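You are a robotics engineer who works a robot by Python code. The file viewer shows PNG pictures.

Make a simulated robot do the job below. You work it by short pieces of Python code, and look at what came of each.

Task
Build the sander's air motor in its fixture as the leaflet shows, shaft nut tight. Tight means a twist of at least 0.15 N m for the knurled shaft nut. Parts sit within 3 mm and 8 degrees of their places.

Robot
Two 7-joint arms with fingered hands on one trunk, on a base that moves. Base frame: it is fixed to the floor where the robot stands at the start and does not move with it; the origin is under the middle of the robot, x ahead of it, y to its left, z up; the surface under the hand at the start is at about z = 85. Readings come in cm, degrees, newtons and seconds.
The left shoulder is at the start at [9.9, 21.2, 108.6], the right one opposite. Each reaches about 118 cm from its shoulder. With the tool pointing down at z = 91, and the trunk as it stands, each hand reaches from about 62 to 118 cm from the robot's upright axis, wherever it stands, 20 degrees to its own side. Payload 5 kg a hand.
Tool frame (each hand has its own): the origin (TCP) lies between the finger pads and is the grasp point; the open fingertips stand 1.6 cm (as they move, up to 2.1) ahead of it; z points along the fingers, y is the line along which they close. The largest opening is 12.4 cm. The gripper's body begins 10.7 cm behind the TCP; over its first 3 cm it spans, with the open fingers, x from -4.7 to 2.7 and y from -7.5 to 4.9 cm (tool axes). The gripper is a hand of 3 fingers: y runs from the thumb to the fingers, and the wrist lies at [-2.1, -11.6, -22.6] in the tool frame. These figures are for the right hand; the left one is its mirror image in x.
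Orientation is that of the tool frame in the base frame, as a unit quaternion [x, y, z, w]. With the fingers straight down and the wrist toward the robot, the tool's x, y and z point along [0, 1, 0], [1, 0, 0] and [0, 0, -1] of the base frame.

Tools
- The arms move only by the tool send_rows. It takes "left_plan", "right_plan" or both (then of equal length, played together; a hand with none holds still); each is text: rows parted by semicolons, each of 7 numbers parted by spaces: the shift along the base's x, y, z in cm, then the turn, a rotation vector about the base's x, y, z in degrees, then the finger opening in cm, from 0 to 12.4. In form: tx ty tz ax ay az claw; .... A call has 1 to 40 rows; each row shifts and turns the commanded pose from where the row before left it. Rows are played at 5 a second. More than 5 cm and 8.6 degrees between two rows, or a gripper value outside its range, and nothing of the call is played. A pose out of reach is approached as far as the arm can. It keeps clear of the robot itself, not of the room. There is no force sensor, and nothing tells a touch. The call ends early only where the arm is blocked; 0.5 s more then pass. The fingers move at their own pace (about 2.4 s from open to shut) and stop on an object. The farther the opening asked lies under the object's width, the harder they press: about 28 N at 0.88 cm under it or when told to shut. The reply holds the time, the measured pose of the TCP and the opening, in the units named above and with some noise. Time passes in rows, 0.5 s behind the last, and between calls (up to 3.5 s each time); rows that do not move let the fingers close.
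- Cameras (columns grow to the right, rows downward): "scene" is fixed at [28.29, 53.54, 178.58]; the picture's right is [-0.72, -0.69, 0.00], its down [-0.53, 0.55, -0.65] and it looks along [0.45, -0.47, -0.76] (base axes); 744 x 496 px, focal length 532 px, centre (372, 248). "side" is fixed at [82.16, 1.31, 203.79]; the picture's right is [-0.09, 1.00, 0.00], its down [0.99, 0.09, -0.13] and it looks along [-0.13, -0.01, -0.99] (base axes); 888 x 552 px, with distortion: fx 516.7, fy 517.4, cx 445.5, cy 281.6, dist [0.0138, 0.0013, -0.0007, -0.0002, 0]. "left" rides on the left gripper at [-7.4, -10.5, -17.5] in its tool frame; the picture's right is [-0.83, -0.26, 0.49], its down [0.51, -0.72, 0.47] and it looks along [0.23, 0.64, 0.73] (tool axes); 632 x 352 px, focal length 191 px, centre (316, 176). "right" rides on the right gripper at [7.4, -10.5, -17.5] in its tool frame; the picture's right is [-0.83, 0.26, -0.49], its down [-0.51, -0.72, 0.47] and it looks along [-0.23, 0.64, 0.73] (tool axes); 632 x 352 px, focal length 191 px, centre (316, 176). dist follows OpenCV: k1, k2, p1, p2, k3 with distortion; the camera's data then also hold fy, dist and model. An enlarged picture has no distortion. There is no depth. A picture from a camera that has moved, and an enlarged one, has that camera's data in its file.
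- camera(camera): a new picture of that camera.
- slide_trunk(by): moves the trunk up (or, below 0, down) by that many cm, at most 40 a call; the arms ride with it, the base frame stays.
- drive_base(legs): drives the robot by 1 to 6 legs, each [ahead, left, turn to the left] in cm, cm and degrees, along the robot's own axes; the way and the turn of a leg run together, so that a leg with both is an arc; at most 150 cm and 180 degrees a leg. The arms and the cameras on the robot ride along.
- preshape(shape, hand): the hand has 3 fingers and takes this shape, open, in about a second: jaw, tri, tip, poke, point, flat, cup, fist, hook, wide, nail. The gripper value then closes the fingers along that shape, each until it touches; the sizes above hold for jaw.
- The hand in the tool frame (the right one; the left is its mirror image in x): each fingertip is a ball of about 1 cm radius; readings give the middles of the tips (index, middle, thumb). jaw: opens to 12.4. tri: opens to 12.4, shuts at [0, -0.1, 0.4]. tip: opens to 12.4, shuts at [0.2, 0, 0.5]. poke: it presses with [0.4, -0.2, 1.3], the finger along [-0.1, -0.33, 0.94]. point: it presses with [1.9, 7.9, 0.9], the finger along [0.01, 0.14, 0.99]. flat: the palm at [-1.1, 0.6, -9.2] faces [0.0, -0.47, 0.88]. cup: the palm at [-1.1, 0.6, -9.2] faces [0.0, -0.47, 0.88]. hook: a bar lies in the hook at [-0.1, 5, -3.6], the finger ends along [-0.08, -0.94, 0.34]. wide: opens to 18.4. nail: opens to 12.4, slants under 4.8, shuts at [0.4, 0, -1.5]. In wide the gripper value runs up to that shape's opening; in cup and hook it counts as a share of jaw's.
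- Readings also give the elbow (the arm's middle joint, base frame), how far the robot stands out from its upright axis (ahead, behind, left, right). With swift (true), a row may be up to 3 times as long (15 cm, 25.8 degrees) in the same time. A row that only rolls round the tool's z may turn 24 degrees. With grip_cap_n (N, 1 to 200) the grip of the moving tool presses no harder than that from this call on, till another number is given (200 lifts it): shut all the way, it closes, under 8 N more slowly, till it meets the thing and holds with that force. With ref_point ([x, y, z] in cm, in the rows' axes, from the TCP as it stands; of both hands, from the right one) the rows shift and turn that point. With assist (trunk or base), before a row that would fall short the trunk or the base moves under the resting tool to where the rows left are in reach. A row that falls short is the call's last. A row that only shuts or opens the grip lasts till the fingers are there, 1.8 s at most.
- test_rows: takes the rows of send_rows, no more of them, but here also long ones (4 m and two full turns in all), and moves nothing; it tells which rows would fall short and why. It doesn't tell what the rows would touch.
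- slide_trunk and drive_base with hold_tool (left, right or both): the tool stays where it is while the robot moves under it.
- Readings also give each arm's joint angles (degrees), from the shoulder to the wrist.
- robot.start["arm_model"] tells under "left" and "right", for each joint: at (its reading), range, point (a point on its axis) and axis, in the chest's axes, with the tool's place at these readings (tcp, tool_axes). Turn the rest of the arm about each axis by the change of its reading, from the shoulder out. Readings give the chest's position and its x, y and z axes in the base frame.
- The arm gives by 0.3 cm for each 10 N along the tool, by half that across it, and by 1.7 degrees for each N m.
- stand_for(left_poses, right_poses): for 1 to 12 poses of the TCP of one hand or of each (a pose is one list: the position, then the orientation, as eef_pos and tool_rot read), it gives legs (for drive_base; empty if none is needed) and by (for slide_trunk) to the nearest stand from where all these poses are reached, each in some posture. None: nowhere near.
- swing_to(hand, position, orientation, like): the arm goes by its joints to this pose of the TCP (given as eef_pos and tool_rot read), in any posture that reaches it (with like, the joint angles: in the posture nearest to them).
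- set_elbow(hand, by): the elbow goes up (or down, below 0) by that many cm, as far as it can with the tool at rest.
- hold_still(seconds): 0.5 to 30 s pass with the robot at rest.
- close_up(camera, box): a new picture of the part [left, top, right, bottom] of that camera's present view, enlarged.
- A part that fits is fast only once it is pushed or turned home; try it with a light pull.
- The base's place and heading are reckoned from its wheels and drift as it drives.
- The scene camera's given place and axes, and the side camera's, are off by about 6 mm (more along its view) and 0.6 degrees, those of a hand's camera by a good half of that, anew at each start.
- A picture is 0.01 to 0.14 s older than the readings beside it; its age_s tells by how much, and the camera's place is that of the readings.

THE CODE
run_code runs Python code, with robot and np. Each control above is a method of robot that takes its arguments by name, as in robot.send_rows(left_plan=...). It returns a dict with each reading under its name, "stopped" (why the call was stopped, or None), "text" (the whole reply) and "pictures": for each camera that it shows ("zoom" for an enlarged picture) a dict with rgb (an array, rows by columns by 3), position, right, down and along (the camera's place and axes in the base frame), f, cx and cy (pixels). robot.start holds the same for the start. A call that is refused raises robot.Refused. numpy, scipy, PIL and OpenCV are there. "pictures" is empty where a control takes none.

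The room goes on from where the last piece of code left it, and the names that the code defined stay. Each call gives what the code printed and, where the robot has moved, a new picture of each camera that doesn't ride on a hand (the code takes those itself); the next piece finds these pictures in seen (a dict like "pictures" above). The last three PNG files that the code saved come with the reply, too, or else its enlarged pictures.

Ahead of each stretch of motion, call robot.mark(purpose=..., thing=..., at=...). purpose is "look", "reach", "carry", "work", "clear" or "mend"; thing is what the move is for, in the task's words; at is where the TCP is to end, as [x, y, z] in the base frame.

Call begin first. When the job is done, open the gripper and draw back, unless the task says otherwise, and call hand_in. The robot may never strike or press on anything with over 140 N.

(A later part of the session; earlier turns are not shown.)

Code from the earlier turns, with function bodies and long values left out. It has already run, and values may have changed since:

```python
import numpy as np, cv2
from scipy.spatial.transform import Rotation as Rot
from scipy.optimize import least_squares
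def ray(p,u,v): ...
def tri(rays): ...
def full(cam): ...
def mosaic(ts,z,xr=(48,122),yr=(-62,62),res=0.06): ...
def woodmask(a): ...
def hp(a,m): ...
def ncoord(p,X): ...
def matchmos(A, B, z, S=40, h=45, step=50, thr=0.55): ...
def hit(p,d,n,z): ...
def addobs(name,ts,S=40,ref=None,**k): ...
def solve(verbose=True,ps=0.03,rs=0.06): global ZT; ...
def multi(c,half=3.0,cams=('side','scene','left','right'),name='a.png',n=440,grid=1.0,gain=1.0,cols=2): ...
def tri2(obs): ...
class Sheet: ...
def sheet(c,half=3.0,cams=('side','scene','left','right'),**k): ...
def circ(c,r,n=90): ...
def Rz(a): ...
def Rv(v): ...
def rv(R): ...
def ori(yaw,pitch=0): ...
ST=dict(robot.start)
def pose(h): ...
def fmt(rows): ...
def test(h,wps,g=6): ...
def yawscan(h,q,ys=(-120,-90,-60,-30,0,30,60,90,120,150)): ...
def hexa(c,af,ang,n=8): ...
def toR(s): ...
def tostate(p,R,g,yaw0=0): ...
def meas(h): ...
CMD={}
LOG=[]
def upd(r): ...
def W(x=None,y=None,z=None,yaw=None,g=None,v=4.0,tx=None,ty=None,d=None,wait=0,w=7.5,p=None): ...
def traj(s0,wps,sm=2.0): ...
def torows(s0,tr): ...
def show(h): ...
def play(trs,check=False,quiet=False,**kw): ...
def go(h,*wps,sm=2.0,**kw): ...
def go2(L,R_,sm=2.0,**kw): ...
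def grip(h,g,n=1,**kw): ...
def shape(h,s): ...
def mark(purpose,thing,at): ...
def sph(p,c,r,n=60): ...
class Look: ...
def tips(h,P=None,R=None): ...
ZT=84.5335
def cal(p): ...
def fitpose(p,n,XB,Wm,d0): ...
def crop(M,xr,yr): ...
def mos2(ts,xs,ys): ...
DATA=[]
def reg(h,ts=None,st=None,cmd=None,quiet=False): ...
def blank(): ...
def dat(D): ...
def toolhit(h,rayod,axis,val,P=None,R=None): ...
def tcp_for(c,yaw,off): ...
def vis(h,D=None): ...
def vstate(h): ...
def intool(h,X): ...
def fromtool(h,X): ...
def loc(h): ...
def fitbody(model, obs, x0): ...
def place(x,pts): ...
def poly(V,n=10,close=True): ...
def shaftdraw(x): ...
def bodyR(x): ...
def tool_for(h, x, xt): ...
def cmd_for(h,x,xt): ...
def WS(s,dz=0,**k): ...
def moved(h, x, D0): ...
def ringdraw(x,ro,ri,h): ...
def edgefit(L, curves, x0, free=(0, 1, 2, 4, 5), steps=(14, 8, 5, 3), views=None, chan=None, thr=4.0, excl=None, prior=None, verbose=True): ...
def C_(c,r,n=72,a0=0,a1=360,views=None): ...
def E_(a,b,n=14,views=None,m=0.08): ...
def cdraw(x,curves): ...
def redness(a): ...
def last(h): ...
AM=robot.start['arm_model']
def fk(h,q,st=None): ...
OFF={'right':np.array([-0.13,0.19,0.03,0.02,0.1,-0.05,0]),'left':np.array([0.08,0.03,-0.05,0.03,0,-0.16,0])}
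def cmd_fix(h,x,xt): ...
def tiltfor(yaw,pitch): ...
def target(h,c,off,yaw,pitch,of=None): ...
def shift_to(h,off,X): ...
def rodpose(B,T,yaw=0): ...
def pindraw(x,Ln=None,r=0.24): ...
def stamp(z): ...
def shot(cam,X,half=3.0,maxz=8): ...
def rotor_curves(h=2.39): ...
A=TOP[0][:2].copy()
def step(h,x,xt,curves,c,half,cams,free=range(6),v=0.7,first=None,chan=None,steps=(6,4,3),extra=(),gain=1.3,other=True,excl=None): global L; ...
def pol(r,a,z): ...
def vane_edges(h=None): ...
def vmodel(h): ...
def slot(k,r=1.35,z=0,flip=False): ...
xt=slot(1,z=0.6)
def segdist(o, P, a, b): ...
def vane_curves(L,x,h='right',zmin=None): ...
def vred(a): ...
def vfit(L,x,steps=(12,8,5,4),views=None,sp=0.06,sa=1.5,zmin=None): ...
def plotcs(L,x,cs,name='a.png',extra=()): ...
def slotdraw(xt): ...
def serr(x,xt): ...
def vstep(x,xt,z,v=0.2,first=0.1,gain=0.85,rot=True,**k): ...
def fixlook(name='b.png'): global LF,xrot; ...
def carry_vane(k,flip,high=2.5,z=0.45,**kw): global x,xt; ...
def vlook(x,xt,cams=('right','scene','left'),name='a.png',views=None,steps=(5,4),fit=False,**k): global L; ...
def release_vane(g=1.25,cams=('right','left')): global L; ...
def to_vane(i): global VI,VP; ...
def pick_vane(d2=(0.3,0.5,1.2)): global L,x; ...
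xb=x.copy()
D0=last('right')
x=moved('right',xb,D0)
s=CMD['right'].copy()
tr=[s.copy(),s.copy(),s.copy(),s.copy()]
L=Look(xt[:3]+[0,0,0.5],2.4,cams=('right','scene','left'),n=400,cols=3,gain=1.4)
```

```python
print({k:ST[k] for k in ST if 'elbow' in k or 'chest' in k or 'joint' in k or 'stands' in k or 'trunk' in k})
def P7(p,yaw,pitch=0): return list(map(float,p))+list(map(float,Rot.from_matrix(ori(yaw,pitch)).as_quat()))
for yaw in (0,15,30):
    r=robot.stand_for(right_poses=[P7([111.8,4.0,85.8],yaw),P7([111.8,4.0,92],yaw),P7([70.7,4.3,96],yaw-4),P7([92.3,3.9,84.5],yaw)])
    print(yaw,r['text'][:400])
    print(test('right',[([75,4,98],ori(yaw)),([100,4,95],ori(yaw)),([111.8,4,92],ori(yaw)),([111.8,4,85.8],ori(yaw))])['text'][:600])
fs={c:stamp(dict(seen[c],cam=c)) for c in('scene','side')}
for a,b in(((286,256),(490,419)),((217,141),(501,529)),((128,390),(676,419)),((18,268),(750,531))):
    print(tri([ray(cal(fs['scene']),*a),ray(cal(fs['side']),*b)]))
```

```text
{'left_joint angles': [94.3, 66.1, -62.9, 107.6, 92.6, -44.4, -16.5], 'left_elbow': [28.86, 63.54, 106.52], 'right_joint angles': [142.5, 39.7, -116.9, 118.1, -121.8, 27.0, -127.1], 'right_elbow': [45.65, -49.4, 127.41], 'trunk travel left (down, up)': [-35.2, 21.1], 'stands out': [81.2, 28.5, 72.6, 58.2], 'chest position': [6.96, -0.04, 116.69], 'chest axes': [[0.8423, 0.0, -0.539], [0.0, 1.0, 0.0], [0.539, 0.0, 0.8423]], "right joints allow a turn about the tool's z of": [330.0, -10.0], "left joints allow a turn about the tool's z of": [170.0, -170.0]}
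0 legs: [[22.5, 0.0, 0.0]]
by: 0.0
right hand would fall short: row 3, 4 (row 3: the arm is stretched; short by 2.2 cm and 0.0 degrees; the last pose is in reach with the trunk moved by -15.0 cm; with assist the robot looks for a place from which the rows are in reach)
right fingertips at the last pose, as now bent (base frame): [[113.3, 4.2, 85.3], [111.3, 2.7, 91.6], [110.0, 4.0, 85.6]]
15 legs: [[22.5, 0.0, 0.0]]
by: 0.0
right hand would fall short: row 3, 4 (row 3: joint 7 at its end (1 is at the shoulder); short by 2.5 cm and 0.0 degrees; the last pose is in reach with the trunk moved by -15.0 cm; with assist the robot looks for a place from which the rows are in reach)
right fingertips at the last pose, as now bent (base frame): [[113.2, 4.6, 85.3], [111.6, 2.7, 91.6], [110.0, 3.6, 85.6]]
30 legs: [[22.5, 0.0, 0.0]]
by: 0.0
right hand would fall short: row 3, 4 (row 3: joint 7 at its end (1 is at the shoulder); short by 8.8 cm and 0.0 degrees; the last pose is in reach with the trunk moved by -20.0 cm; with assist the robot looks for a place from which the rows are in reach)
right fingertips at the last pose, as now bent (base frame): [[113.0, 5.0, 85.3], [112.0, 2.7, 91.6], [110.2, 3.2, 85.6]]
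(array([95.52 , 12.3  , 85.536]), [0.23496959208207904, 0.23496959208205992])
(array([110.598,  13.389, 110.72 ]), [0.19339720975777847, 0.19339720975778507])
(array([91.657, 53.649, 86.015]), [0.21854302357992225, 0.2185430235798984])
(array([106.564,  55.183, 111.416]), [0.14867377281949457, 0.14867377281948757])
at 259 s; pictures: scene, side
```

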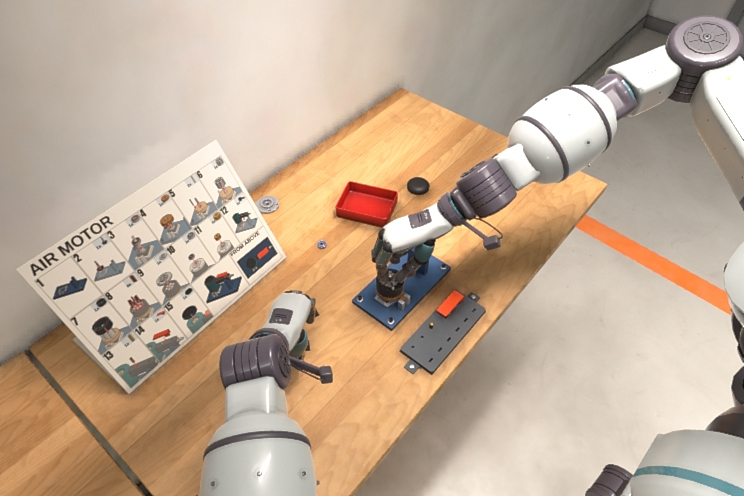

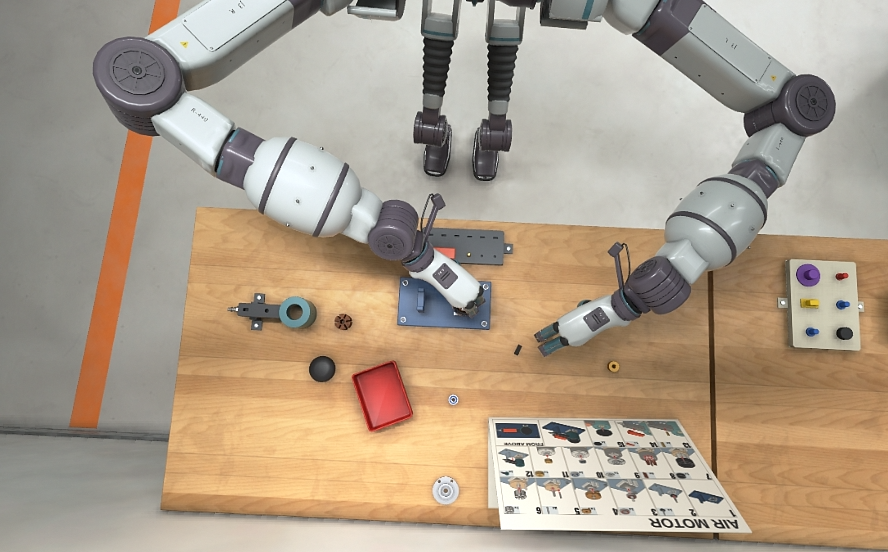

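```python
mark('reach','rear plate',[111.8,4.15,85.5])
go('right',W(d=[0,0,3.4],v=1.5),W(80,3.5,99,yaw=35,tx=4,ty=-2,g=4,v=3.5),W(98,3.5,96,yaw=8,tx=0,ty=0,g=8,v=4.5),check=True)
shape('right','nail')
r=upd(robot.slide_trunk(by=-15,hold_tool='both'));print(r['text'][:1500])
show('left');show('right')
for yaw in (8,):
    print(test('right',[([105,4,94],ori(yaw)),([111.8,4,90],ori(yaw)),([111.8,4,84.8],ori(yaw)),([111.8,4,90],ori(yaw)),([90,4,97],ori(yaw)),([70.7,4.3,97],ori(yaw-4)),([70.7,4.3,92],ori(yaw-4))],g=4.2)['text'][:600])
loc('right');loc('left');fixlook()
```

```text
right t 261.7 meas [97.78  3.68 96.15  8.19  0.06  0.25  5.34] err [-0.22  0.18  0.15  0.19  0.06  0.25] tips [[0.06, 3.89, 0.56], [-1.23, -0.41, -5.69], [0.02, -3.9, 0.28]]
right t 262.7 meas [97.81  3.66 96.13  8.35  0.07  0.09 11.68] err [-0.19  0.16  0.13  0.35  0.07  0.09] tips [[0.0, 6.96, 0.23], [-1.23, -0.41, -5.69], [0.01, -7.14, 0.2]]
t: 265.8
left_eef_pos: [74.82, 24.79, 90.07]
left_tool_rot: [0.932, 0.341, 0.042, 0.116]
left_gripper_width: 5.1
left_shape: tri
left_fingertips: [[-1.21, 3.46, 0.49], [1.19, 3.57, 0.43], [-0.04, -3.61, 0.25]]
left_joint angles: [109.1, 67.7, -55.1, 111.9, 96.3, -56.8, -9.4]
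left_elbow: [31.65, 64.21, 95.96]
right_eef_pos: [98.02, 3.71, 96.09]
right_tool_rot: [0.654, 0.757, 0.0, -0.001]
right_gripper_width: 11.2
right_shape: nail
right_fingertips: [[0.0, 6.96, 0.23], [-1.23, -0.41, -5.69], [-0.01, -7.28, 0.13]]
right_joint angles: [156.1, 15.0, -114.4, 69.1, -86.8, 57.2, -132.0]
right_elbow: [54.29, -30.04, 121.41]
trunk travel left (down, up): [-20.2, 36.1]
robot x, y, heading: [-0.07, -0.03, 0.5]
stands out: [106.1, 30.4, 73.4, 39.9]
chest position: [10.04, -0.04, 102.73]
chest axes: [[0.7689, 0.0, -0.6394], [0.0, 1.0, 0.0], [0.6394, 0.0, 0.7689]]
left t 265.8 meas [ 74.82  24.79  90.07 -49.81 -10.86  -9.11   5.1 ] err [-0.18 -0.21 -0.43  0.19 -0.13 -0.11] tips [[-1.21, 3.46, 0.49], [1.19, 3.57, 0.43], [-0.04, -3.61, 0.25]]
right t 265.8 meas [98.02  3.71 96.09  8.35  0.07  0.09 11.2 ] err [0.02 0.21 0.09 0.35 0.07 0.09] tips [[0.0, 6.96, 0.23], [-1.23, -0.41, -5.69], [-0.01, -7.28, 0.13]]
every row is in reach
right fingertips at the last pose, as now bent (base frame): [[77.6, 4.6, 91.7], [70.2, 3.0, 97.7], [63.3, 3.7, 91.8]]
right n 96 vis [98.04  3.89 96.13  8.29  0.09 -0.06] vis-cmd [ 0.04  0.39  0.13  0.29  0.09 -0.06] vis-read [ 0.02  0.18  0.04 -0.06  0.02 -0.14]
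left n 107 vis [ 74.77  24.99  89.84 -49.83 -10.81  -9.11] vis-cmd [-0.23 -0.01 -0.66  0.17 -0.09 -0.11] vis-read [-0.05  0.2  -0.23 -0.02  0.05  0.  ]
fit [70.768  4.342 89.048 31.864 -0.484 -0.364] inliers {0: '128/131', 1: '110/110', 2: '97/100'}
at 274 s; pictures: scene, side, b.png
```

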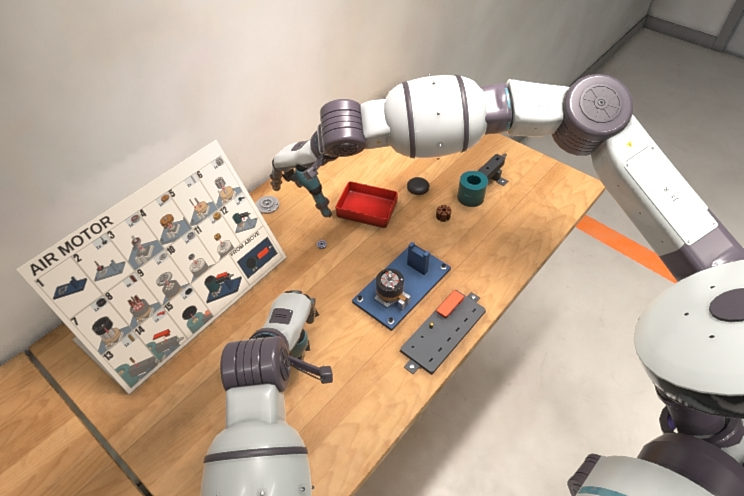

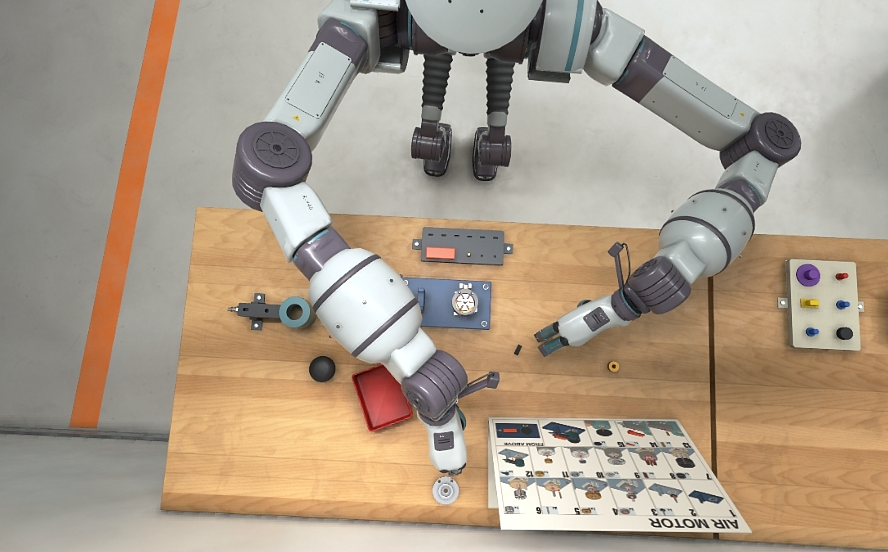

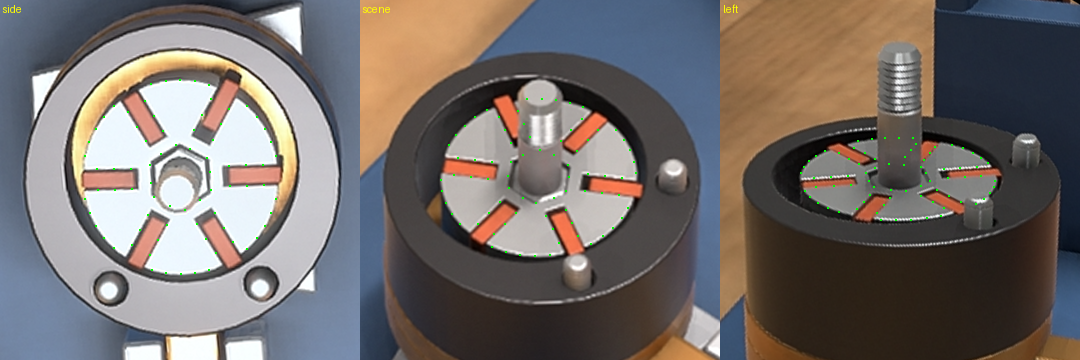

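```python
L1=Look([69.6,4.3,92.4],2.3,cams=('side','scene','left'),n=520,cols=3,gain=1.0,name='a.png',draw=[circ([68.69,5.61,91.95],0.17,16),circ([68.84,2.87,91.95],0.17,16),circ([A[0],A[1],93.95],0.27,20)])
RPC=[C_([0,0,0.587],2.9),C_([0,0,1.087],1.6,48),C_([0,0,1.087],1.15,48),C_(pol(2.41,180-35,0.587),0.31,16),C_(pol(2.41,180+35,0.587),0.31,16)]
xrp=np.array([111.828,4.151,ZT,7.1,0,0])
L2=Look(xrp[:3]+[0,0,0.6],3.4,cams=('side','scene','right'),n=520,cols=3,gain=1.0,name='b.png',draw=cdraw(xrp,RPC))
```

```text
at 277 s; pictures: a.png, b.png
```

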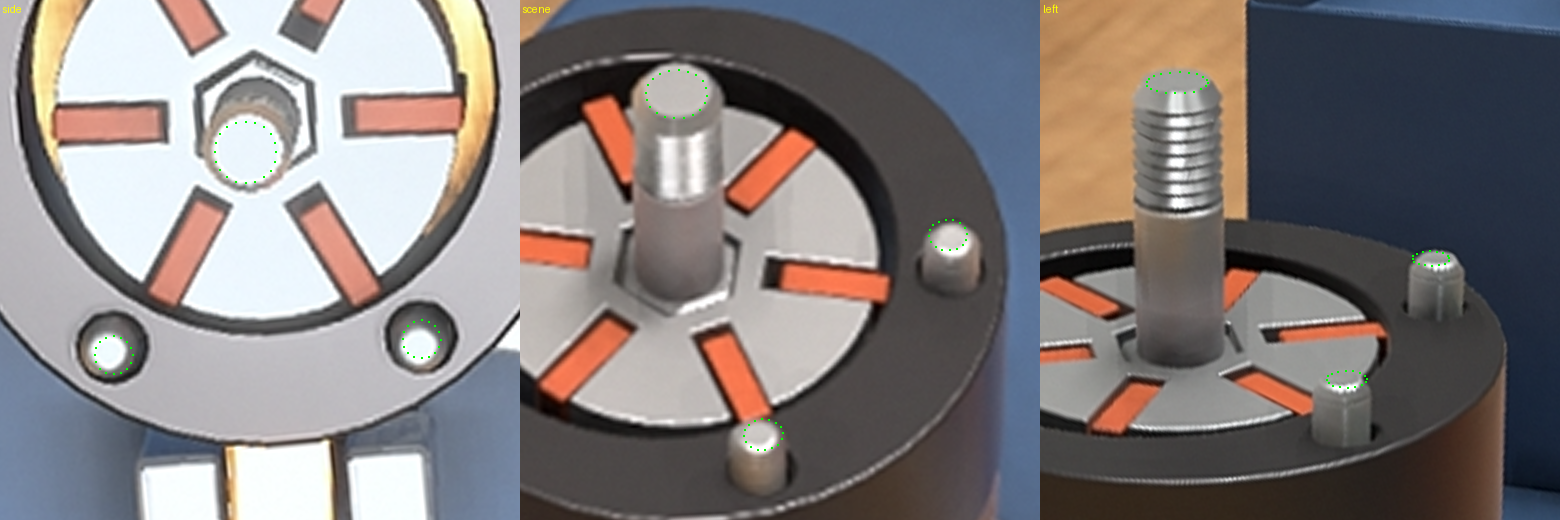

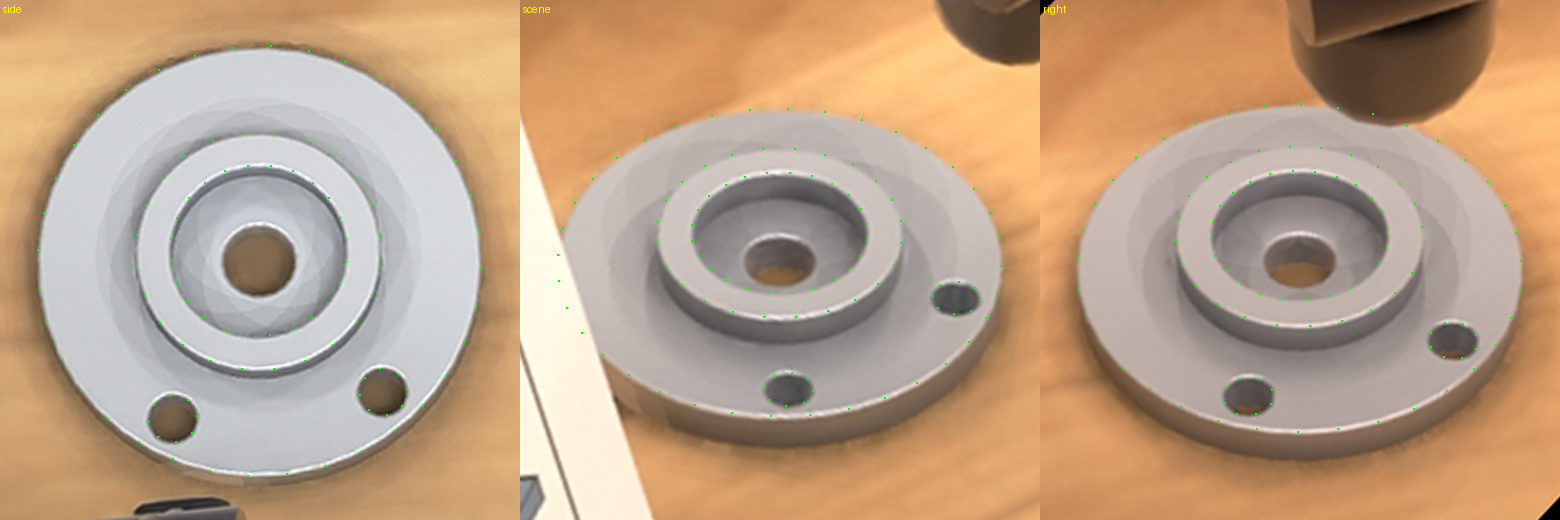

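```python
PT1=L1.tri((110,353),(760,437),(1343,380));PT2=L1.tri((420,340),(950,238),(1436,259));print(PT1,PT2)
xrp=edgefit(L2,RPC,xrp,free=(0,1,3),steps=(4,3))
OFF['right']=np.array([0.1,0.35,0.12,0.25,0.1,-0.05,0])
s=target('right',np.r_[xrp[:2],87.9],[0.25,-0.05,0],8,0);print(s)
go('right',W(108.5,s[1],92.5,g=5.5,v=3),WS(s,1.2,g=4.2,v=2.0),WS(s,v=1.0,wait=1),check=True)
loc('right');reg('left',quiet=True)
L=Look([xrp[0],xrp[1],86.0],3.6,cams=('right','scene','left'),n=520,cols=3,gain=1.2)
```

```text
(array([68.707,  5.644, 91.949]), array([0.003, 0.009, 0.007])) (array([68.811,  2.879, 91.948]), array([0.025, 0.006, 0.022]))
fit [111.816   4.158  84.534   7.051   0.      0.   ] inliers {0: '68/80', 1: '79/80', 2: '121/122'}
[111.8     3.568  87.78    7.75   -0.1     0.05   11.7  ]
right t 282.2 meas [111.43   3.64  87.67   8.03  -0.21  -0.42   4.1 ] err [-0.37  0.07 -0.11  0.28 -0.11 -0.47] tips [[0.37, 2.83, -1.47], [-1.26, -0.39, -5.66], [0.32, -3.21, -1.61]]
right n 19 vis [111.62   4.07  87.68   7.94  -0.08  -0.45] vis-cmd [-0.18  0.51 -0.1   0.19  0.02 -0.5 ] vis-read [ 0.19  0.43  0.01 -0.08  0.13 -0.03]
at 282 s; pictures: scene, side, a.png
```

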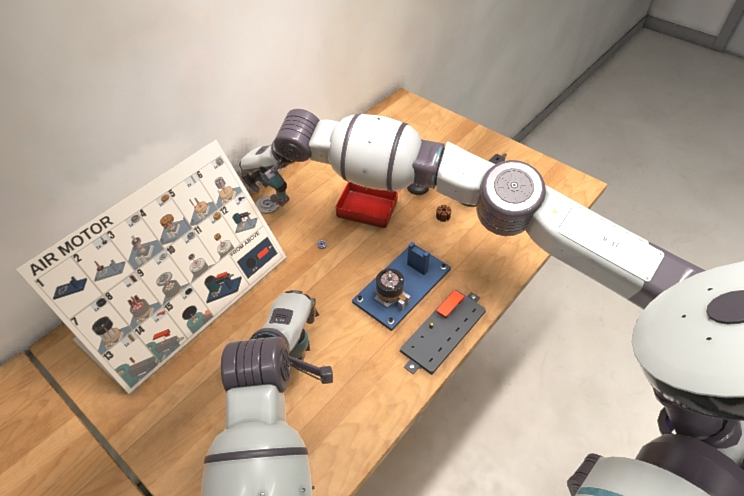

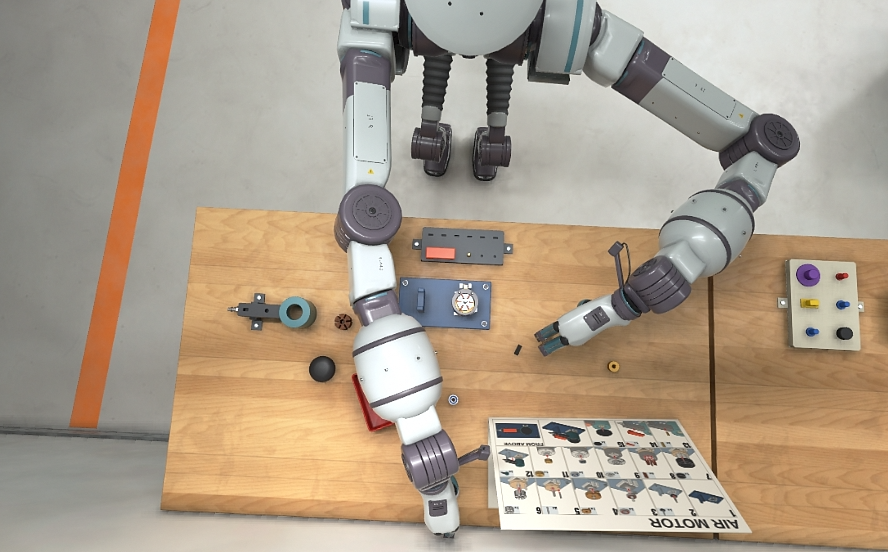

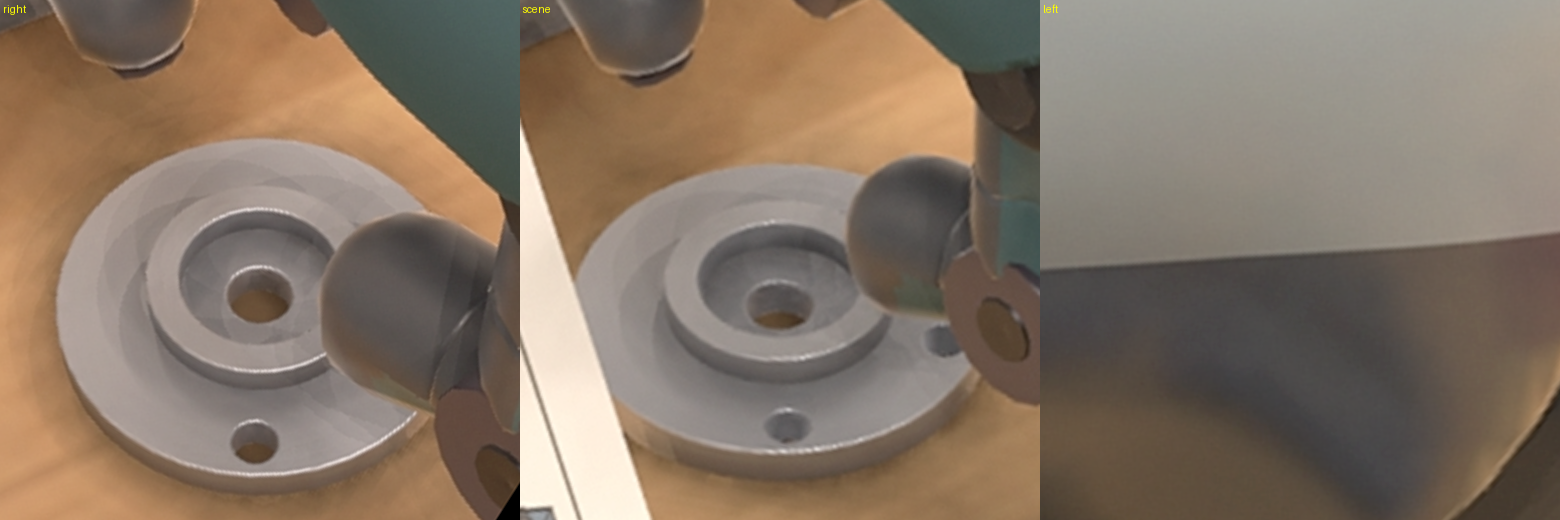

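```python
for r in LOG:
    if r.get('left_shape')=='nail': print(r['t'],r['left_eef_pos'],r['left_gripper_width'],r['left_fingertips'][0],r['left_fingertips'][2])
T=fromtool('right',ST['right_fingertips']);print(T)
L=Look(fromtool('right',[0.3,0,-0.9]),4.2,cams=('right','scene','side'),n=520,cols=3,gain=1.5,balls=[np.r_[T[0],1.0],np.r_[T[2],1.0]],draw=[[fromtool('right',[0.35,2.0,-0.25])],[fromtool('right',[0.35,-2.2,-0.25])]]+cdraw(xrp,RPC))
```

```text
33.7 [61.77, 36.66, 92.08] 12.1 [-0.09, 6.92, 0.45] [-0.04, -7.27, 0.23]
36.4 [61.59, 36.81, 88.01] 3.78 [-0.37, 2.75, -1.39] [-0.26, -3.05, -1.65]
38.0 [61.75, 36.77, 84.31] 3.95 [-0.4, 2.9, -1.56] [-0.26, -3.05, -1.65]
38.7 [61.76, 36.73, 84.3] 3.29 [-0.38, 2.42, -1.48] [-0.33, -2.49, -1.64]
40.2 [61.52, 36.66, 85.94] 2.18 [-0.45, 2.01, -1.45] [-0.18, -2.28, -1.7]
44.3 [71.01, 4.69, 94.89] 2.15 [-0.5, 1.88, -1.5] [-0.18, -2.28, -1.7]
46.3 [70.87, 4.7, 91.81] 2.15 [-0.5, 1.88, -1.5] [-0.18, -2.28, -1.7]
49.0 [70.94, 4.64, 90.33] 2.1 [-0.5, 1.88, -1.5] [-0.29, -2.29, -1.72]
50.4 [70.95, 4.66, 90.31] 2.1 [-0.5, 1.88, -1.5] [-0.29, -2.29, -1.72]
52.7 [70.92, 4.7, 87.82] 2.04 [-0.53, 1.98, -1.4] [-0.18, -2.1, -1.67]
53.3 [70.87, 4.68, 87.87] 2.07 [-0.57, 1.85, -1.47] [-0.22, -2.33, -1.69]
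55.9 [71.02, 4.64, 87.53] 3.72 [-0.36, 2.91, -1.47] [-0.29, -2.91, -1.68]
56.8 [71.03, 4.63, 87.53] 3.58 [-0.36, 2.74, -1.47] [-0.29, -2.91, -1.68]
60.5 [73.02, 25.03, 94.67] 3.58 [-0.36, 2.74, -1.47] [-0.29, -2.91, -1.68]
61.9 [73.0, 25.03, 94.69] 3.58 [-0.36, 2.74, -1.47] [-0.29, -2.91, -1.68]
63.1 [73.01, 25.03, 94.68] 3.58 [-0.36, 2.74, -1.47] [-0.29, -2.91, -1.68]
64.7 [73.01, 25.03, 94.68] 3.58 [-0.36, 2.74, -1.47] [-0.29, -2.91, -1.68]
66.2 [73.04, 25.0, 94.67] 3.58 [-0.36, 2.74, -1.47] [-0.29, -2.91, -1.68]
71.4 [73.04, 25.03, 94.66] 3.58 [-0.36, 2.74, -1.47] [-0.29, -2.91, -1.68]
73.6 [73.04, 25.03, 94.66] 3.58 [-0.36, 2.74, -1.47] [-0.29, -2.91, -1.68]
75.3 [72.98, 25.02, 94.71] 3.58 [-0.36, 2.74, -1.47] [-0.29, -2.91, -1.68]
78.1 [73.02, 25.02, 94.67] 3.58 [-0.36, 2.74, -1.47] [-0.29, -2.91, -1.68]
80.6 [73.03, 24.99, 94.68] 3.58 [-0.36, 2.74, -1.47] [-0.29, -2.91, -1.68]
81.5 [73.02, 25.02, 94.67] 3.58 [-0.36, 2.74, -1.47] [-0.29, -2.91, -1.68]
84.5 [73.02, 25.03, 94.67] 3.58 [-0.36, 2.74, -1.47] [-0.29, -2.91, -1.68]
86.2 [73.04, 25.03, 94.62] 3.58 [-0.36, 2.74, -1.47] [-0.29, -2.91, -1.68]
87.9 [73.02, 25.03, 94.69] 3.58 [-0.36, 2.74, -1.47] [-0.29, -2.91, -1.68]
89.0 [73.03, 25.02, 94.7] 3.58 [-0.36, 2.74, -1.47] [-0.29, -2.91, -1.68]
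91.0 [73.02, 25.03, 94.7] 3.58 [-0.36, 2.74, -1.47] [-0.29, -2.91, -1.68]
92.9 [73.02, 25.03, 94.7] 3.58 [-0.36, 2.74, -1.47] [-0.29, -2.91, -1.68]
95.2 [73.02, 25.03, 94.7] 3.58 [-0.36, 2.74, -1.47] [-0.29, -2.91, -1.68]
96.3 [73.03, 25.03, 94.7] 3.58 [-0.36, 2.74, -1.47] [-0.29, -2.91, -1.68]
97.8 [73.02, 25.03, 94.7] 3.58 [-0.36, 2.74, -1.47] [-0.29, -2.91, -1.68]
99.1 [72.92, 24.99, 94.62] 3.58 [-0.36, 2.74, -1.47] [-0.29, -2.91, -1.68]
100.0 [72.95, 24.99, 94.59] 3.58 [-0.36, 2.74, -1.47] [-0.29, -2.91, -1.68]
102.8 [72.96, 24.99, 94.59] 3.58 [-0.36, 2.74, -1.47] [-0.29, -2.91, -1.68]
106.5 [73.08, 24.97, 94.92] 3.58 [-0.36, 2.74, -1.47] [-0.29, -2.91, -1.68]
107.8 [73.08, 24.98, 94.95] 3.63 [-0.36, 2.74, -1.47] [-0.29, -2.91, -1.68]
109.1 [72.95, 24.92, 94.65] 3.63 [-0.36, 2.74, -1.47] [-0.29, -2.91, -1.68]
111.1 [72.97, 24.91, 94.62] 3.63 [-0.36, 2.74, -1.47] [-0.29, -2.91, -1.68]
113.5 [72.95, 24.92, 94.65] 3.63 [-0.36, 2.74, -1.47] [-0.29, -2.91, -1.68]
114.6 [72.94, 24.94, 94.65] 3.63 [-0.36, 2.74, -1.47] [-0.29, -2.91, -1.68]
116.5 [72.93, 24.92, 94.66] 3.63 [-0.36, 2.74, -1.47] [-0.29, -2.91, -1.68]
117.1 [72.94, 24.93, 94.65] 3.63 [-0.36, 2.74, -1.47] [-0.29, -2.91, -1.68]
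119.7 [72.95, 24.93, 94.65] 3.63 [-0.36, 2.74, -1.47] [-0.29, -2.91, -1.68]
123.0 [72.93, 24.96, 94.67] 3.63 [-0.36, 2.74, -1.47] [-0.29, -2.91, -1.68]
124.0 [72.95, 24.92, 94.65] 3.63 [-0.36, 2.74, -1.47] [-0.29, -2.91, -1.68]
126.8 [72.93, 24.94, 94.69] 3.63 [-0.36, 2.74, -1.47] [-0.29, -2.91, -1.68]
127.5 [72.95, 24.92, 94.64] 3.63 [-0.36, 2.74, -1.47] [-0.29, -2.91, -1.68]
129.0 [72.94, 24.93, 94.65] 3.63 [-0.36, 2.74, -1.47] [-0.29, -2.91, -1.68]
130.3 [72.95, 24.93, 94.65] 3.63 [-0.36, 2.74, -1.47] [-0.29, -2.91, -1.68]
134.4 [72.96, 24.91, 94.65] 3.63 [-0.36, 2.74, -1.47] [-0.29, -2.91, -1.68]
136.3 [72.95, 24.92, 94.65] 3.63 [-0.36, 2.74, -1.47] [-0.29, -2.91, -1.68]
137.6 [72.96, 24.92, 94.64] 3.63 [-0.36, 2.74, -1.47] [-0.29, -2.91, -1.68]
139.3 [72.93, 24.92, 94.67] 3.63 [-0.36, 2.74, -1.47] [-0.29, -2.91, -1.68]
141.7 [72.95, 24.93, 94.65] 3.63 [-0.36, 2.74, -1.47] [-0.29, -2.91, -1.68]
[[114.359   4.832  89.171]
 [111.362   2.779  93.34 ]
 [108.383   3.949  89.265]]
at 282 s; pictures: a.png
```

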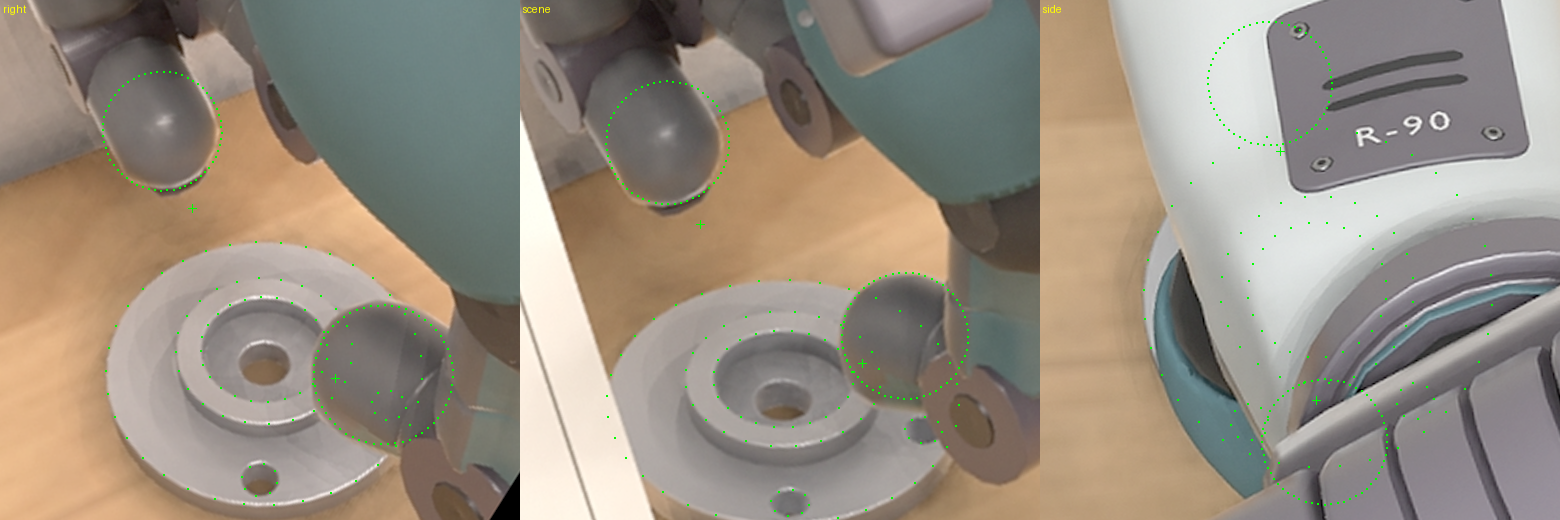

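```python
L=Look(T[0]-[0.4,0,0.6],1.6,cams=('right','scene'),n=600,cols=2,gain=1.8,balls=[np.r_[T[0],1.0]])
def onplane(L,u,v,h,ax,val):
    o,d=L.ray(u,v);P,R=vis(h);o=(o-P)@R;d=d@R;return o+d*(val-o[ax])/d[ax]
```

```text
at 282 s; pictures: a.png
```

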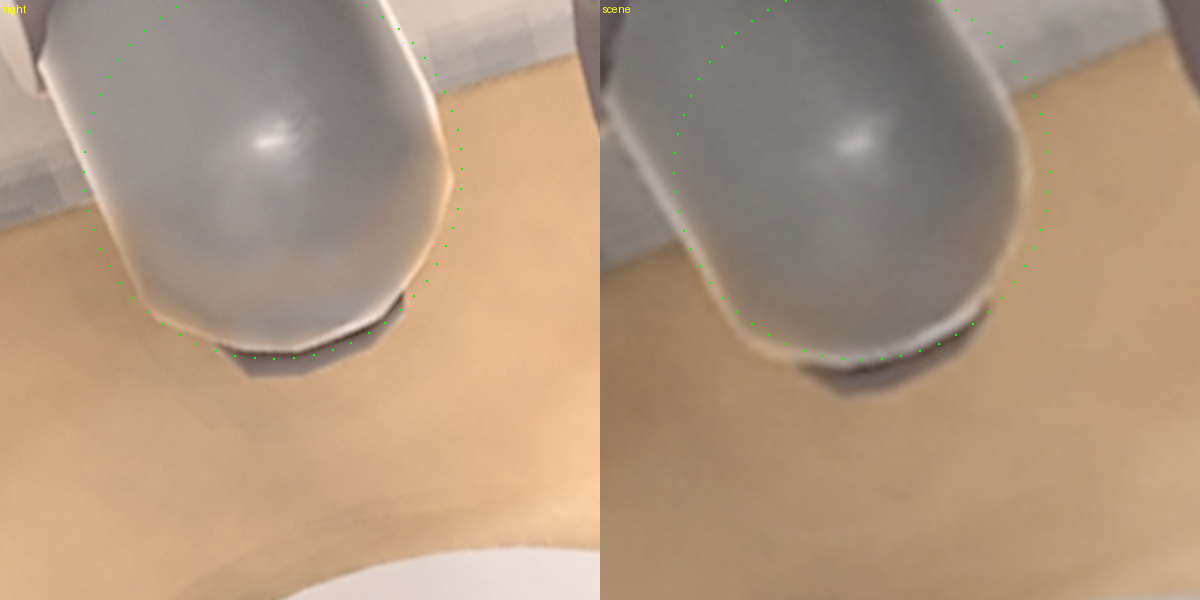

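```python
for u in ((250,377),(312,370),(372,350)): print(onplane(L,*u,'right',0,0.37).round(2))
for D in DATA:
    if D['h']=='left' and 36<D['t']<41:
        P,R=vis('left',D);print(D['t'],P,D['cmd'],(P+D['tips']@R.T)[[0,2]]-[0,0,ZT])
# refine right camera pose on the plate itself
L=Look(xrp[:3]+[0,0,0.6],3.4,cams=('right',),n=520,cols=1,gain=1.0,name=None)
xr2=edgefit(L,RPC,xrp,free=(0,1),steps=(4,3));print(xr2-xrp)
print(intool('right',xr2[:3]+[0,0,0.587]))
```

```text
[0.37 3.12 0.48]
[ 0.37  2.39 -0.31]
[ 0.37  1.74 -1.12]
36.4 [61.448 36.872 87.956] [ 61.597  36.816  88.    -20.      0.      0.      3.8  ] [[63.904 35.588  4.819]
 [58.485 37.662  5.064]]
38.0 [61.536 36.734 84.251] [ 61.577  36.706  83.98  -20.      0.      0.      3.8  ] [[64.116 35.375  1.299]
 [58.567 37.528  1.345]]
40.2 [61.505 36.794 85.874] [ 61.577  36.706  86.    -20.      0.      0.      0.   ] [[63.241 35.687  2.793]
 [59.297 37.399  3.037]]
fit [111.811   4.16   84.534   7.051   0.      0.   ] inliers {0: '99/100'}
[-0.005  0.002  0.     0.     0.     0.   ]
[0.066 0.182 2.561]
at 282 s; pictures: 2007_zoom.png
```

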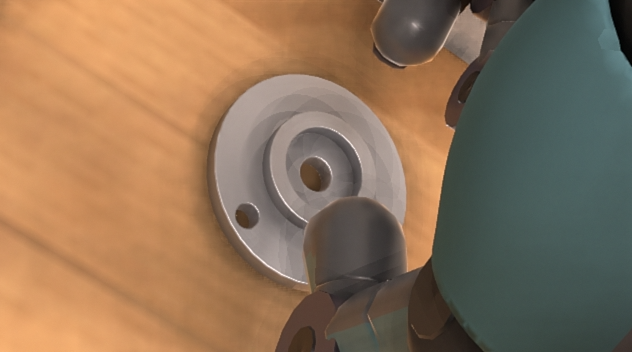

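```python
blank()
NP=np.array([0.36,-0.15,-0.25])
of=vstate('right')-CMD['right'];of[6]=0
s=target('right',[xrp[0],xrp[1],ZT+0.587-0.15],NP,8,-1.8,of);print(s,of)
go('right',WS(s,1.2,v=1.0),WS(s,v=0.45),sm=1.5,check=True)
loc('right');T=fromtool('right',ST['right_fingertips']);print(T[[0,2]]-[xrp[0],xrp[1],ZT+0.587],T[[0,2]].mean(0)-xrp[:3])
L=Look([xrp[0],xrp[1],85.6],3.6,cams=('right','scene'),n=600,cols=2,gain=1.2,draw=cdraw(xrp,RPC))
```

```text
[112.203   3.318  84.825   7.808   0.232  -1.281   4.2  ] [-0.181  0.505 -0.1    0.192  0.019 -0.501  0.   ]
STOPPED: stopped in row 6 (right hand): the arm was blocked; the commanded pose is now the measured one
t: 284.2
left_eef_pos: [74.39, 24.8, 90.37]
left_tool_rot: [0.932, 0.34, 0.045, 0.116]
left_gripper_width: 5.1
left_shape: tri
left_fingertips: [[-1.21, 3.46, 0.49], [1.19, 3.57, 0.43], [-0.04, -3.61, 0.25]]
left_joint angles: [109.0, 67.7, -55.1, 111.9, 96.2, -56.8, -9.4]
left_elbow: [31.67, 64.22, 96.01]
right_eef_pos: [113.43, 0.47, 86.48]
right_tool_rot: [0.643, 0.758, 0.073, 0.083]
right_gripper_width: 2.65
right_shape: nail
right_fingertips: [[0.47, 1.93, -1.62], [-1.26, -0.39, -5.66], [0.33, -2.67, -1.6]]
right_joint angles: [138.3, 8.1, -107.0, 42.3, -100.6, 42.7, -144.4]
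right_elbow: 
Traceback (most recent call last):
  File "code144", line 5, in <module>
    go('right',WS(s,1.2,v=1.0),WS(s,v=0.45),sm=1.5,check=True)
    ~~^^^^^^^^^^^^^^^^^^^^^^^^^^^^^^^^^^^^^^^^^^^^^^^^^^^^^^^^
RuntimeError: stopped
at 284 s; pictures: scene, side, z.png
```

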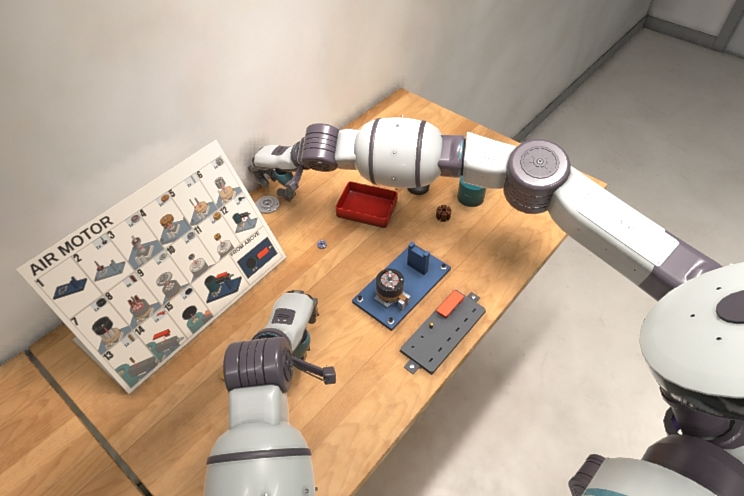

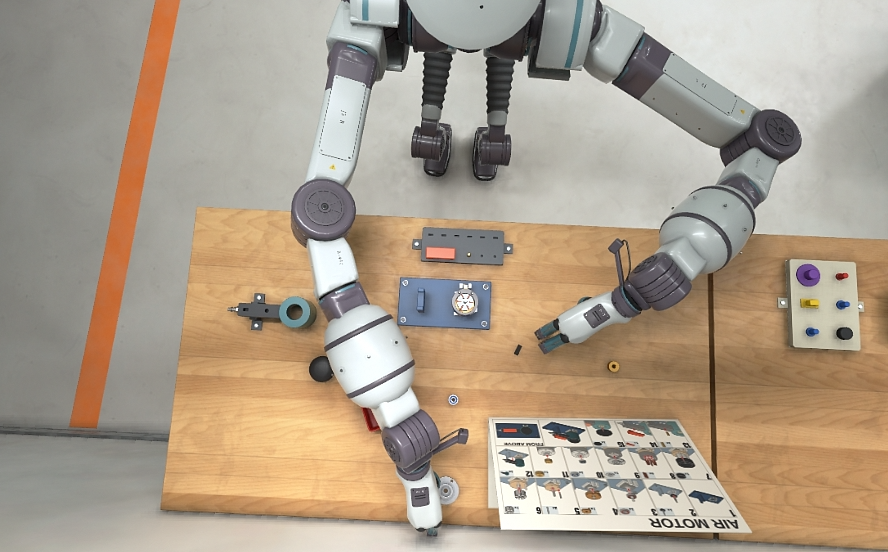

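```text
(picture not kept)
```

```python
print(LOG[-1]['text']);print(LOG[-2]['right_joint angles'],LOG[-2]['right_elbow'],LOG[-2]['chest position'],LOG[-2]['chest axes'])
print(CMD['right']);print(AM['right']['range'])
try: loc('right')
except Exception as e: print('reg',e)
L=Look([115,1,90],9,cams=('right','scene','side'),n=520,cols=3,gain=1.2,draw=cdraw(xrp,RPC))
```

```text
t: 284.2
left_eef_pos: [74.39, 24.8, 90.37]
left_tool_rot: [0.932, 0.34, 0.045, 0.116]
left_gripper_width: 5.1
left_shape: tri
left_fingertips: [[-1.21, 3.46, 0.49], [1.19, 3.57, 0.43], [-0.04, -3.61, 0.25]]
left_joint angles: [109.0, 67.7, -55.1, 111.9, 96.2, -56.8, -9.4]
left_elbow: [31.67, 64.22, 96.01]
right_eef_pos: [113.43, 0.47, 86.48]
right_tool_rot: [0.643, 0.758, 0.073, 0.083]
right_gripper_width: 2.65
right_shape: nail
right_fingertips: [[0.47, 1.93, -1.62], [-1.26, -0.39, -5.66], [0.33, -2.67, -1.6]]
right_joint angles: [138.3, 8.1, -107.0, 42.3, -100.6, 42.7, -144.4]
right_elbow: [58.87, -24.33, 107.57]
right joints allow a turn about the tool's z of: [40.0, -10.0]
trunk travel left (down, up): [-20.5, 35.8]
robot x, y, heading: [-0.12, -0.04, 0.6]
stands out: [119.4, 30.7, 73.4, 33.7]
chest position: [9.44, 0.02, 102.85]
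chest axes: [[0.7724, 0.001, -0.6351], [-0.001, 1.0, 0.0003], [0.6351, 0.0004, 0.7724]]
stopped in row 6 (right hand): the arm was blocked; the commanded pose is now the measured one
[139.5, -2.1, -107.3, 24.8, -83.1, 56.2, -158.5] [58.93, -16.06, 107.62] [10.22, -0.01, 102.32] [[0.7667, 0.0, -0.642], [0.0, 1.0, 0.0001], [0.642, -0.0001, 0.7667]]
[113.43    0.47   86.48    9.385   0.227 -12.689   4.2  ]
[[-66.0, 170.0], [-23.0, 147.0], [-147.0, 147.0], [2.0, 144.0], [-164.0, 164.0], [-115.0, 115.0], [-172.0, 172.0]]
right n 18 vis [113.59   0.66  86.35   9.53   0.42 -12.84] vis-cmd [ 0.16  0.19 -0.13  0.15  0.19 -0.15] vis-read [ 0.16  0.19 -0.13  0.15  0.19 -0.15]
at 284 s; pictures: a.png
```

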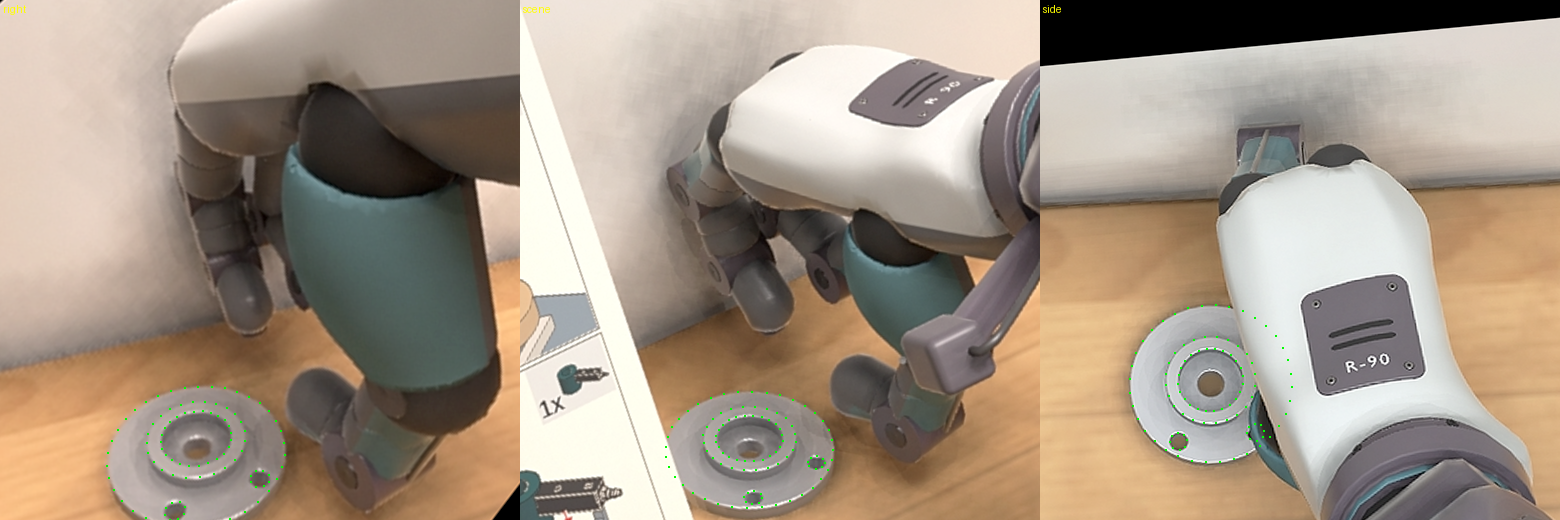

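```python
for r in LOG[-5:]: print(r['t'],r['stands out'],r['right_eef_pos'],r['robot x, y, heading'])
print(L.onz(1050,205,ZT),L.onz(1200,195,ZT),L.onz(1540,178,ZT),L.onz(20,365,ZT),L.onz(200,328,ZT))
def ik(h,P,R,q0,st,sw=None):
    lo,hi=np.array(AM[h]['range']).T
    def f(q):
        p,Q,pts,_=fk(h,q,st);r=np.r_[p-P,rv(Q@R.T)*0.3]
        return r if sw is None else np.r_[r,(pts[3][2]-sw)*0.3]
    s=least_squares(f,np.clip(q0,lo+1.01,hi-1.01),bounds=(lo+1,hi-1));return s.x,np.linalg.norm(s.fun[:6]),fk(h,s.x,st)[2][3]
def stand(dx=0,dy=0,low=True,turn=0):
    c=np.array([10.04,-0.04,102.73]) if low else np.array([6.96,-0.04,116.69]);a=np.degrees(np.arcsin(0.6394 if low else 0.539))
    return {'chest position':Rz(turn)@c+[dx,dy,0],'chest axes':(Rz(turn)@Rv([0,a,0])).T}
q0=np.array([139.5,-2.1,-107.3,24.8,-83.1,56.2,-158.5])
for low,dx in ((True,0),(True,10),(True,20),(False,20)):
    for yaw in (25,40,60):
        out=[]
        for q00 in (q0,[60,30,-20,60,-60,-40,-20],[100,30,-70,60,-100,-10,-90],[90,40,-60,60,80,-30,60]):
            q,e,el=ik('right',np.array([111.8,4.0,85]),ori(yaw),np.array(q00,float),stand(dx,0,low))
            if e<0.05: out.append((q.round(0).tolist(),el.round(0).tolist()))
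        print(low,dx,yaw,out)
blank()
```

```text
261.7 [104.2, 28.4, 72.5, 38.0] [97.78, 3.68, 96.15] [-0.07, -0.03, 0.5]
262.7 [106.0, 28.4, 72.5, 38.0] [97.81, 3.66, 96.13] [-0.07, -0.03, 0.5]
265.8 [106.1, 30.4, 73.4, 39.9] [98.02, 3.71, 96.09] [-0.07, -0.03, 0.5]
282.2 [119.2, 30.5, 73.4, 28.1] [111.43, 3.64, 87.67] [-0.08, -0.03, 0.5]
284.2 [119.4, 30.7, 73.4, 33.7] [113.43, 0.47, 86.48] [-0.12, -0.04, 0.6]
[118.658  10.083  84.534] [119.043   4.62   84.534] [119.701  -7.798  84.534] [118.634  10.037  84.534] [118.844   2.547  84.534]
True 0 25 []
True 0 40 []
True 0 60 []
True 10 25 [([141.0, 16.0, -104.0, 61.0, -89.0, 51.0, -156.0], [68.0, -31.0, 110.0]), ([104.0, -16.0, 2.0, 61.0, -0.0, -90.0, -14.0], [65.0, -8.0, 85.0]), ([139.0, 16.0, -100.0, 61.0, -93.0, 53.0, -156.0], [68.0, -31.0, 108.0]), ([123.0, 14.0, -68.0, 61.0, 62.0, -69.0, 19.0], [69.0, -30.0, 97.0])]
True 10 40 [([107.0, -17.0, 10.0, 56.0, 3.0, -91.0, -31.0], [65.0, -8.0, 87.0]), ([122.0, 13.0, -64.0, 56.0, 71.0, -69.0, -1.0], [69.0, -29.0, 97.0])]
True 10 60 [([114.0, 1.0, -27.0, 45.0, -128.0, 85.0, 145.0], [69.0, -20.0, 92.0]), ([129.0, 12.0, -78.0, 45.0, 99.0, -65.0, -30.0], [69.0, -28.0, 102.0])]
True 20 25 [([144.0, 25.0, -103.0, 84.0, -100.0, 54.0, -139.0], [75.0, -38.0, 111.0]), ([93.0, -20.0, 2.0, 84.0, -5.0, -102.0, -16.0], [70.0, -5.0, 77.0]), ([136.0, 25.0, -92.0, 84.0, -107.0, 61.0, -141.0], [76.0, -39.0, 106.0]), ([123.0, 24.0, -72.0, 84.0, 62.0, -73.0, 34.0], [77.0, -37.0, 97.0])]
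True 20 40 [([141.0, 26.0, -101.0, 81.0, -90.0, 50.0, -162.0], [75.0, -39.0, 110.0]), ([97.0, -4.0, -16.0, 81.0, -154.0, 100.0, 168.0], [73.0, -17.0, 78.0]), ([140.0, 26.0, -98.0, 81.0, -91.0, 52.0, -162.0], [76.0, -39.0, 109.0]), ([123.0, 25.0, -72.0, 81.0, 72.0, -68.0, 15.0], [76.0, -38.0, 97.0])]
True 20 60 [([108.0, 14.0, -42.0, 74.0, -115.0, 85.0, 163.0], [76.0, -30.0, 87.0]), ([122.0, 23.0, -68.0, 74.0, 85.0, -69.0, -12.0], [77.0, -37.0, 96.0])]
False 20 25 [([127.0, 21.0, -108.0, 78.0, -107.0, 45.0, -138.0], [74.0, -36.0, 118.0]), ([117.0, 23.0, -90.0, 78.0, 64.0, -55.0, 37.0], [74.0, -37.0, 111.0]), ([122.0, 23.0, -100.0, 78.0, -111.0, 50.0, -140.0], [74.0, -36.0, 115.0]), ([116.0, 23.0, -90.0, 78.0, 63.0, -55.0, 37.0], [74.0, -37.0, 111.0])]
False 20 40 [([125.0, 22.0, -105.0, 74.0, -94.0, 41.0, -164.0], [74.0, -36.0, 117.0]), ([84.0, 3.0, -26.0, 74.0, -147.0, 83.0, 170.0], [68.0, -22.0, 89.0]), ([126.0, 22.0, -106.0, 74.0, -93.0, 41.0, -164.0], [74.0, -36.0, 117.0]), ([118.0, 23.0, -93.0, 74.0, 78.0, -48.0, 15.0], [74.0, -37.0, 112.0])]
False 20 60 [([90.0, 8.0, -34.0, 67.0, 54.0, -81.0, -28.0], [71.0, -26.0, 93.0]), ([112.0, 21.0, -81.0, 67.0, 90.0, -55.0, -19.0], [74.0, -35.0, 108.0])]
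at 284 s; pictures: z.png
```

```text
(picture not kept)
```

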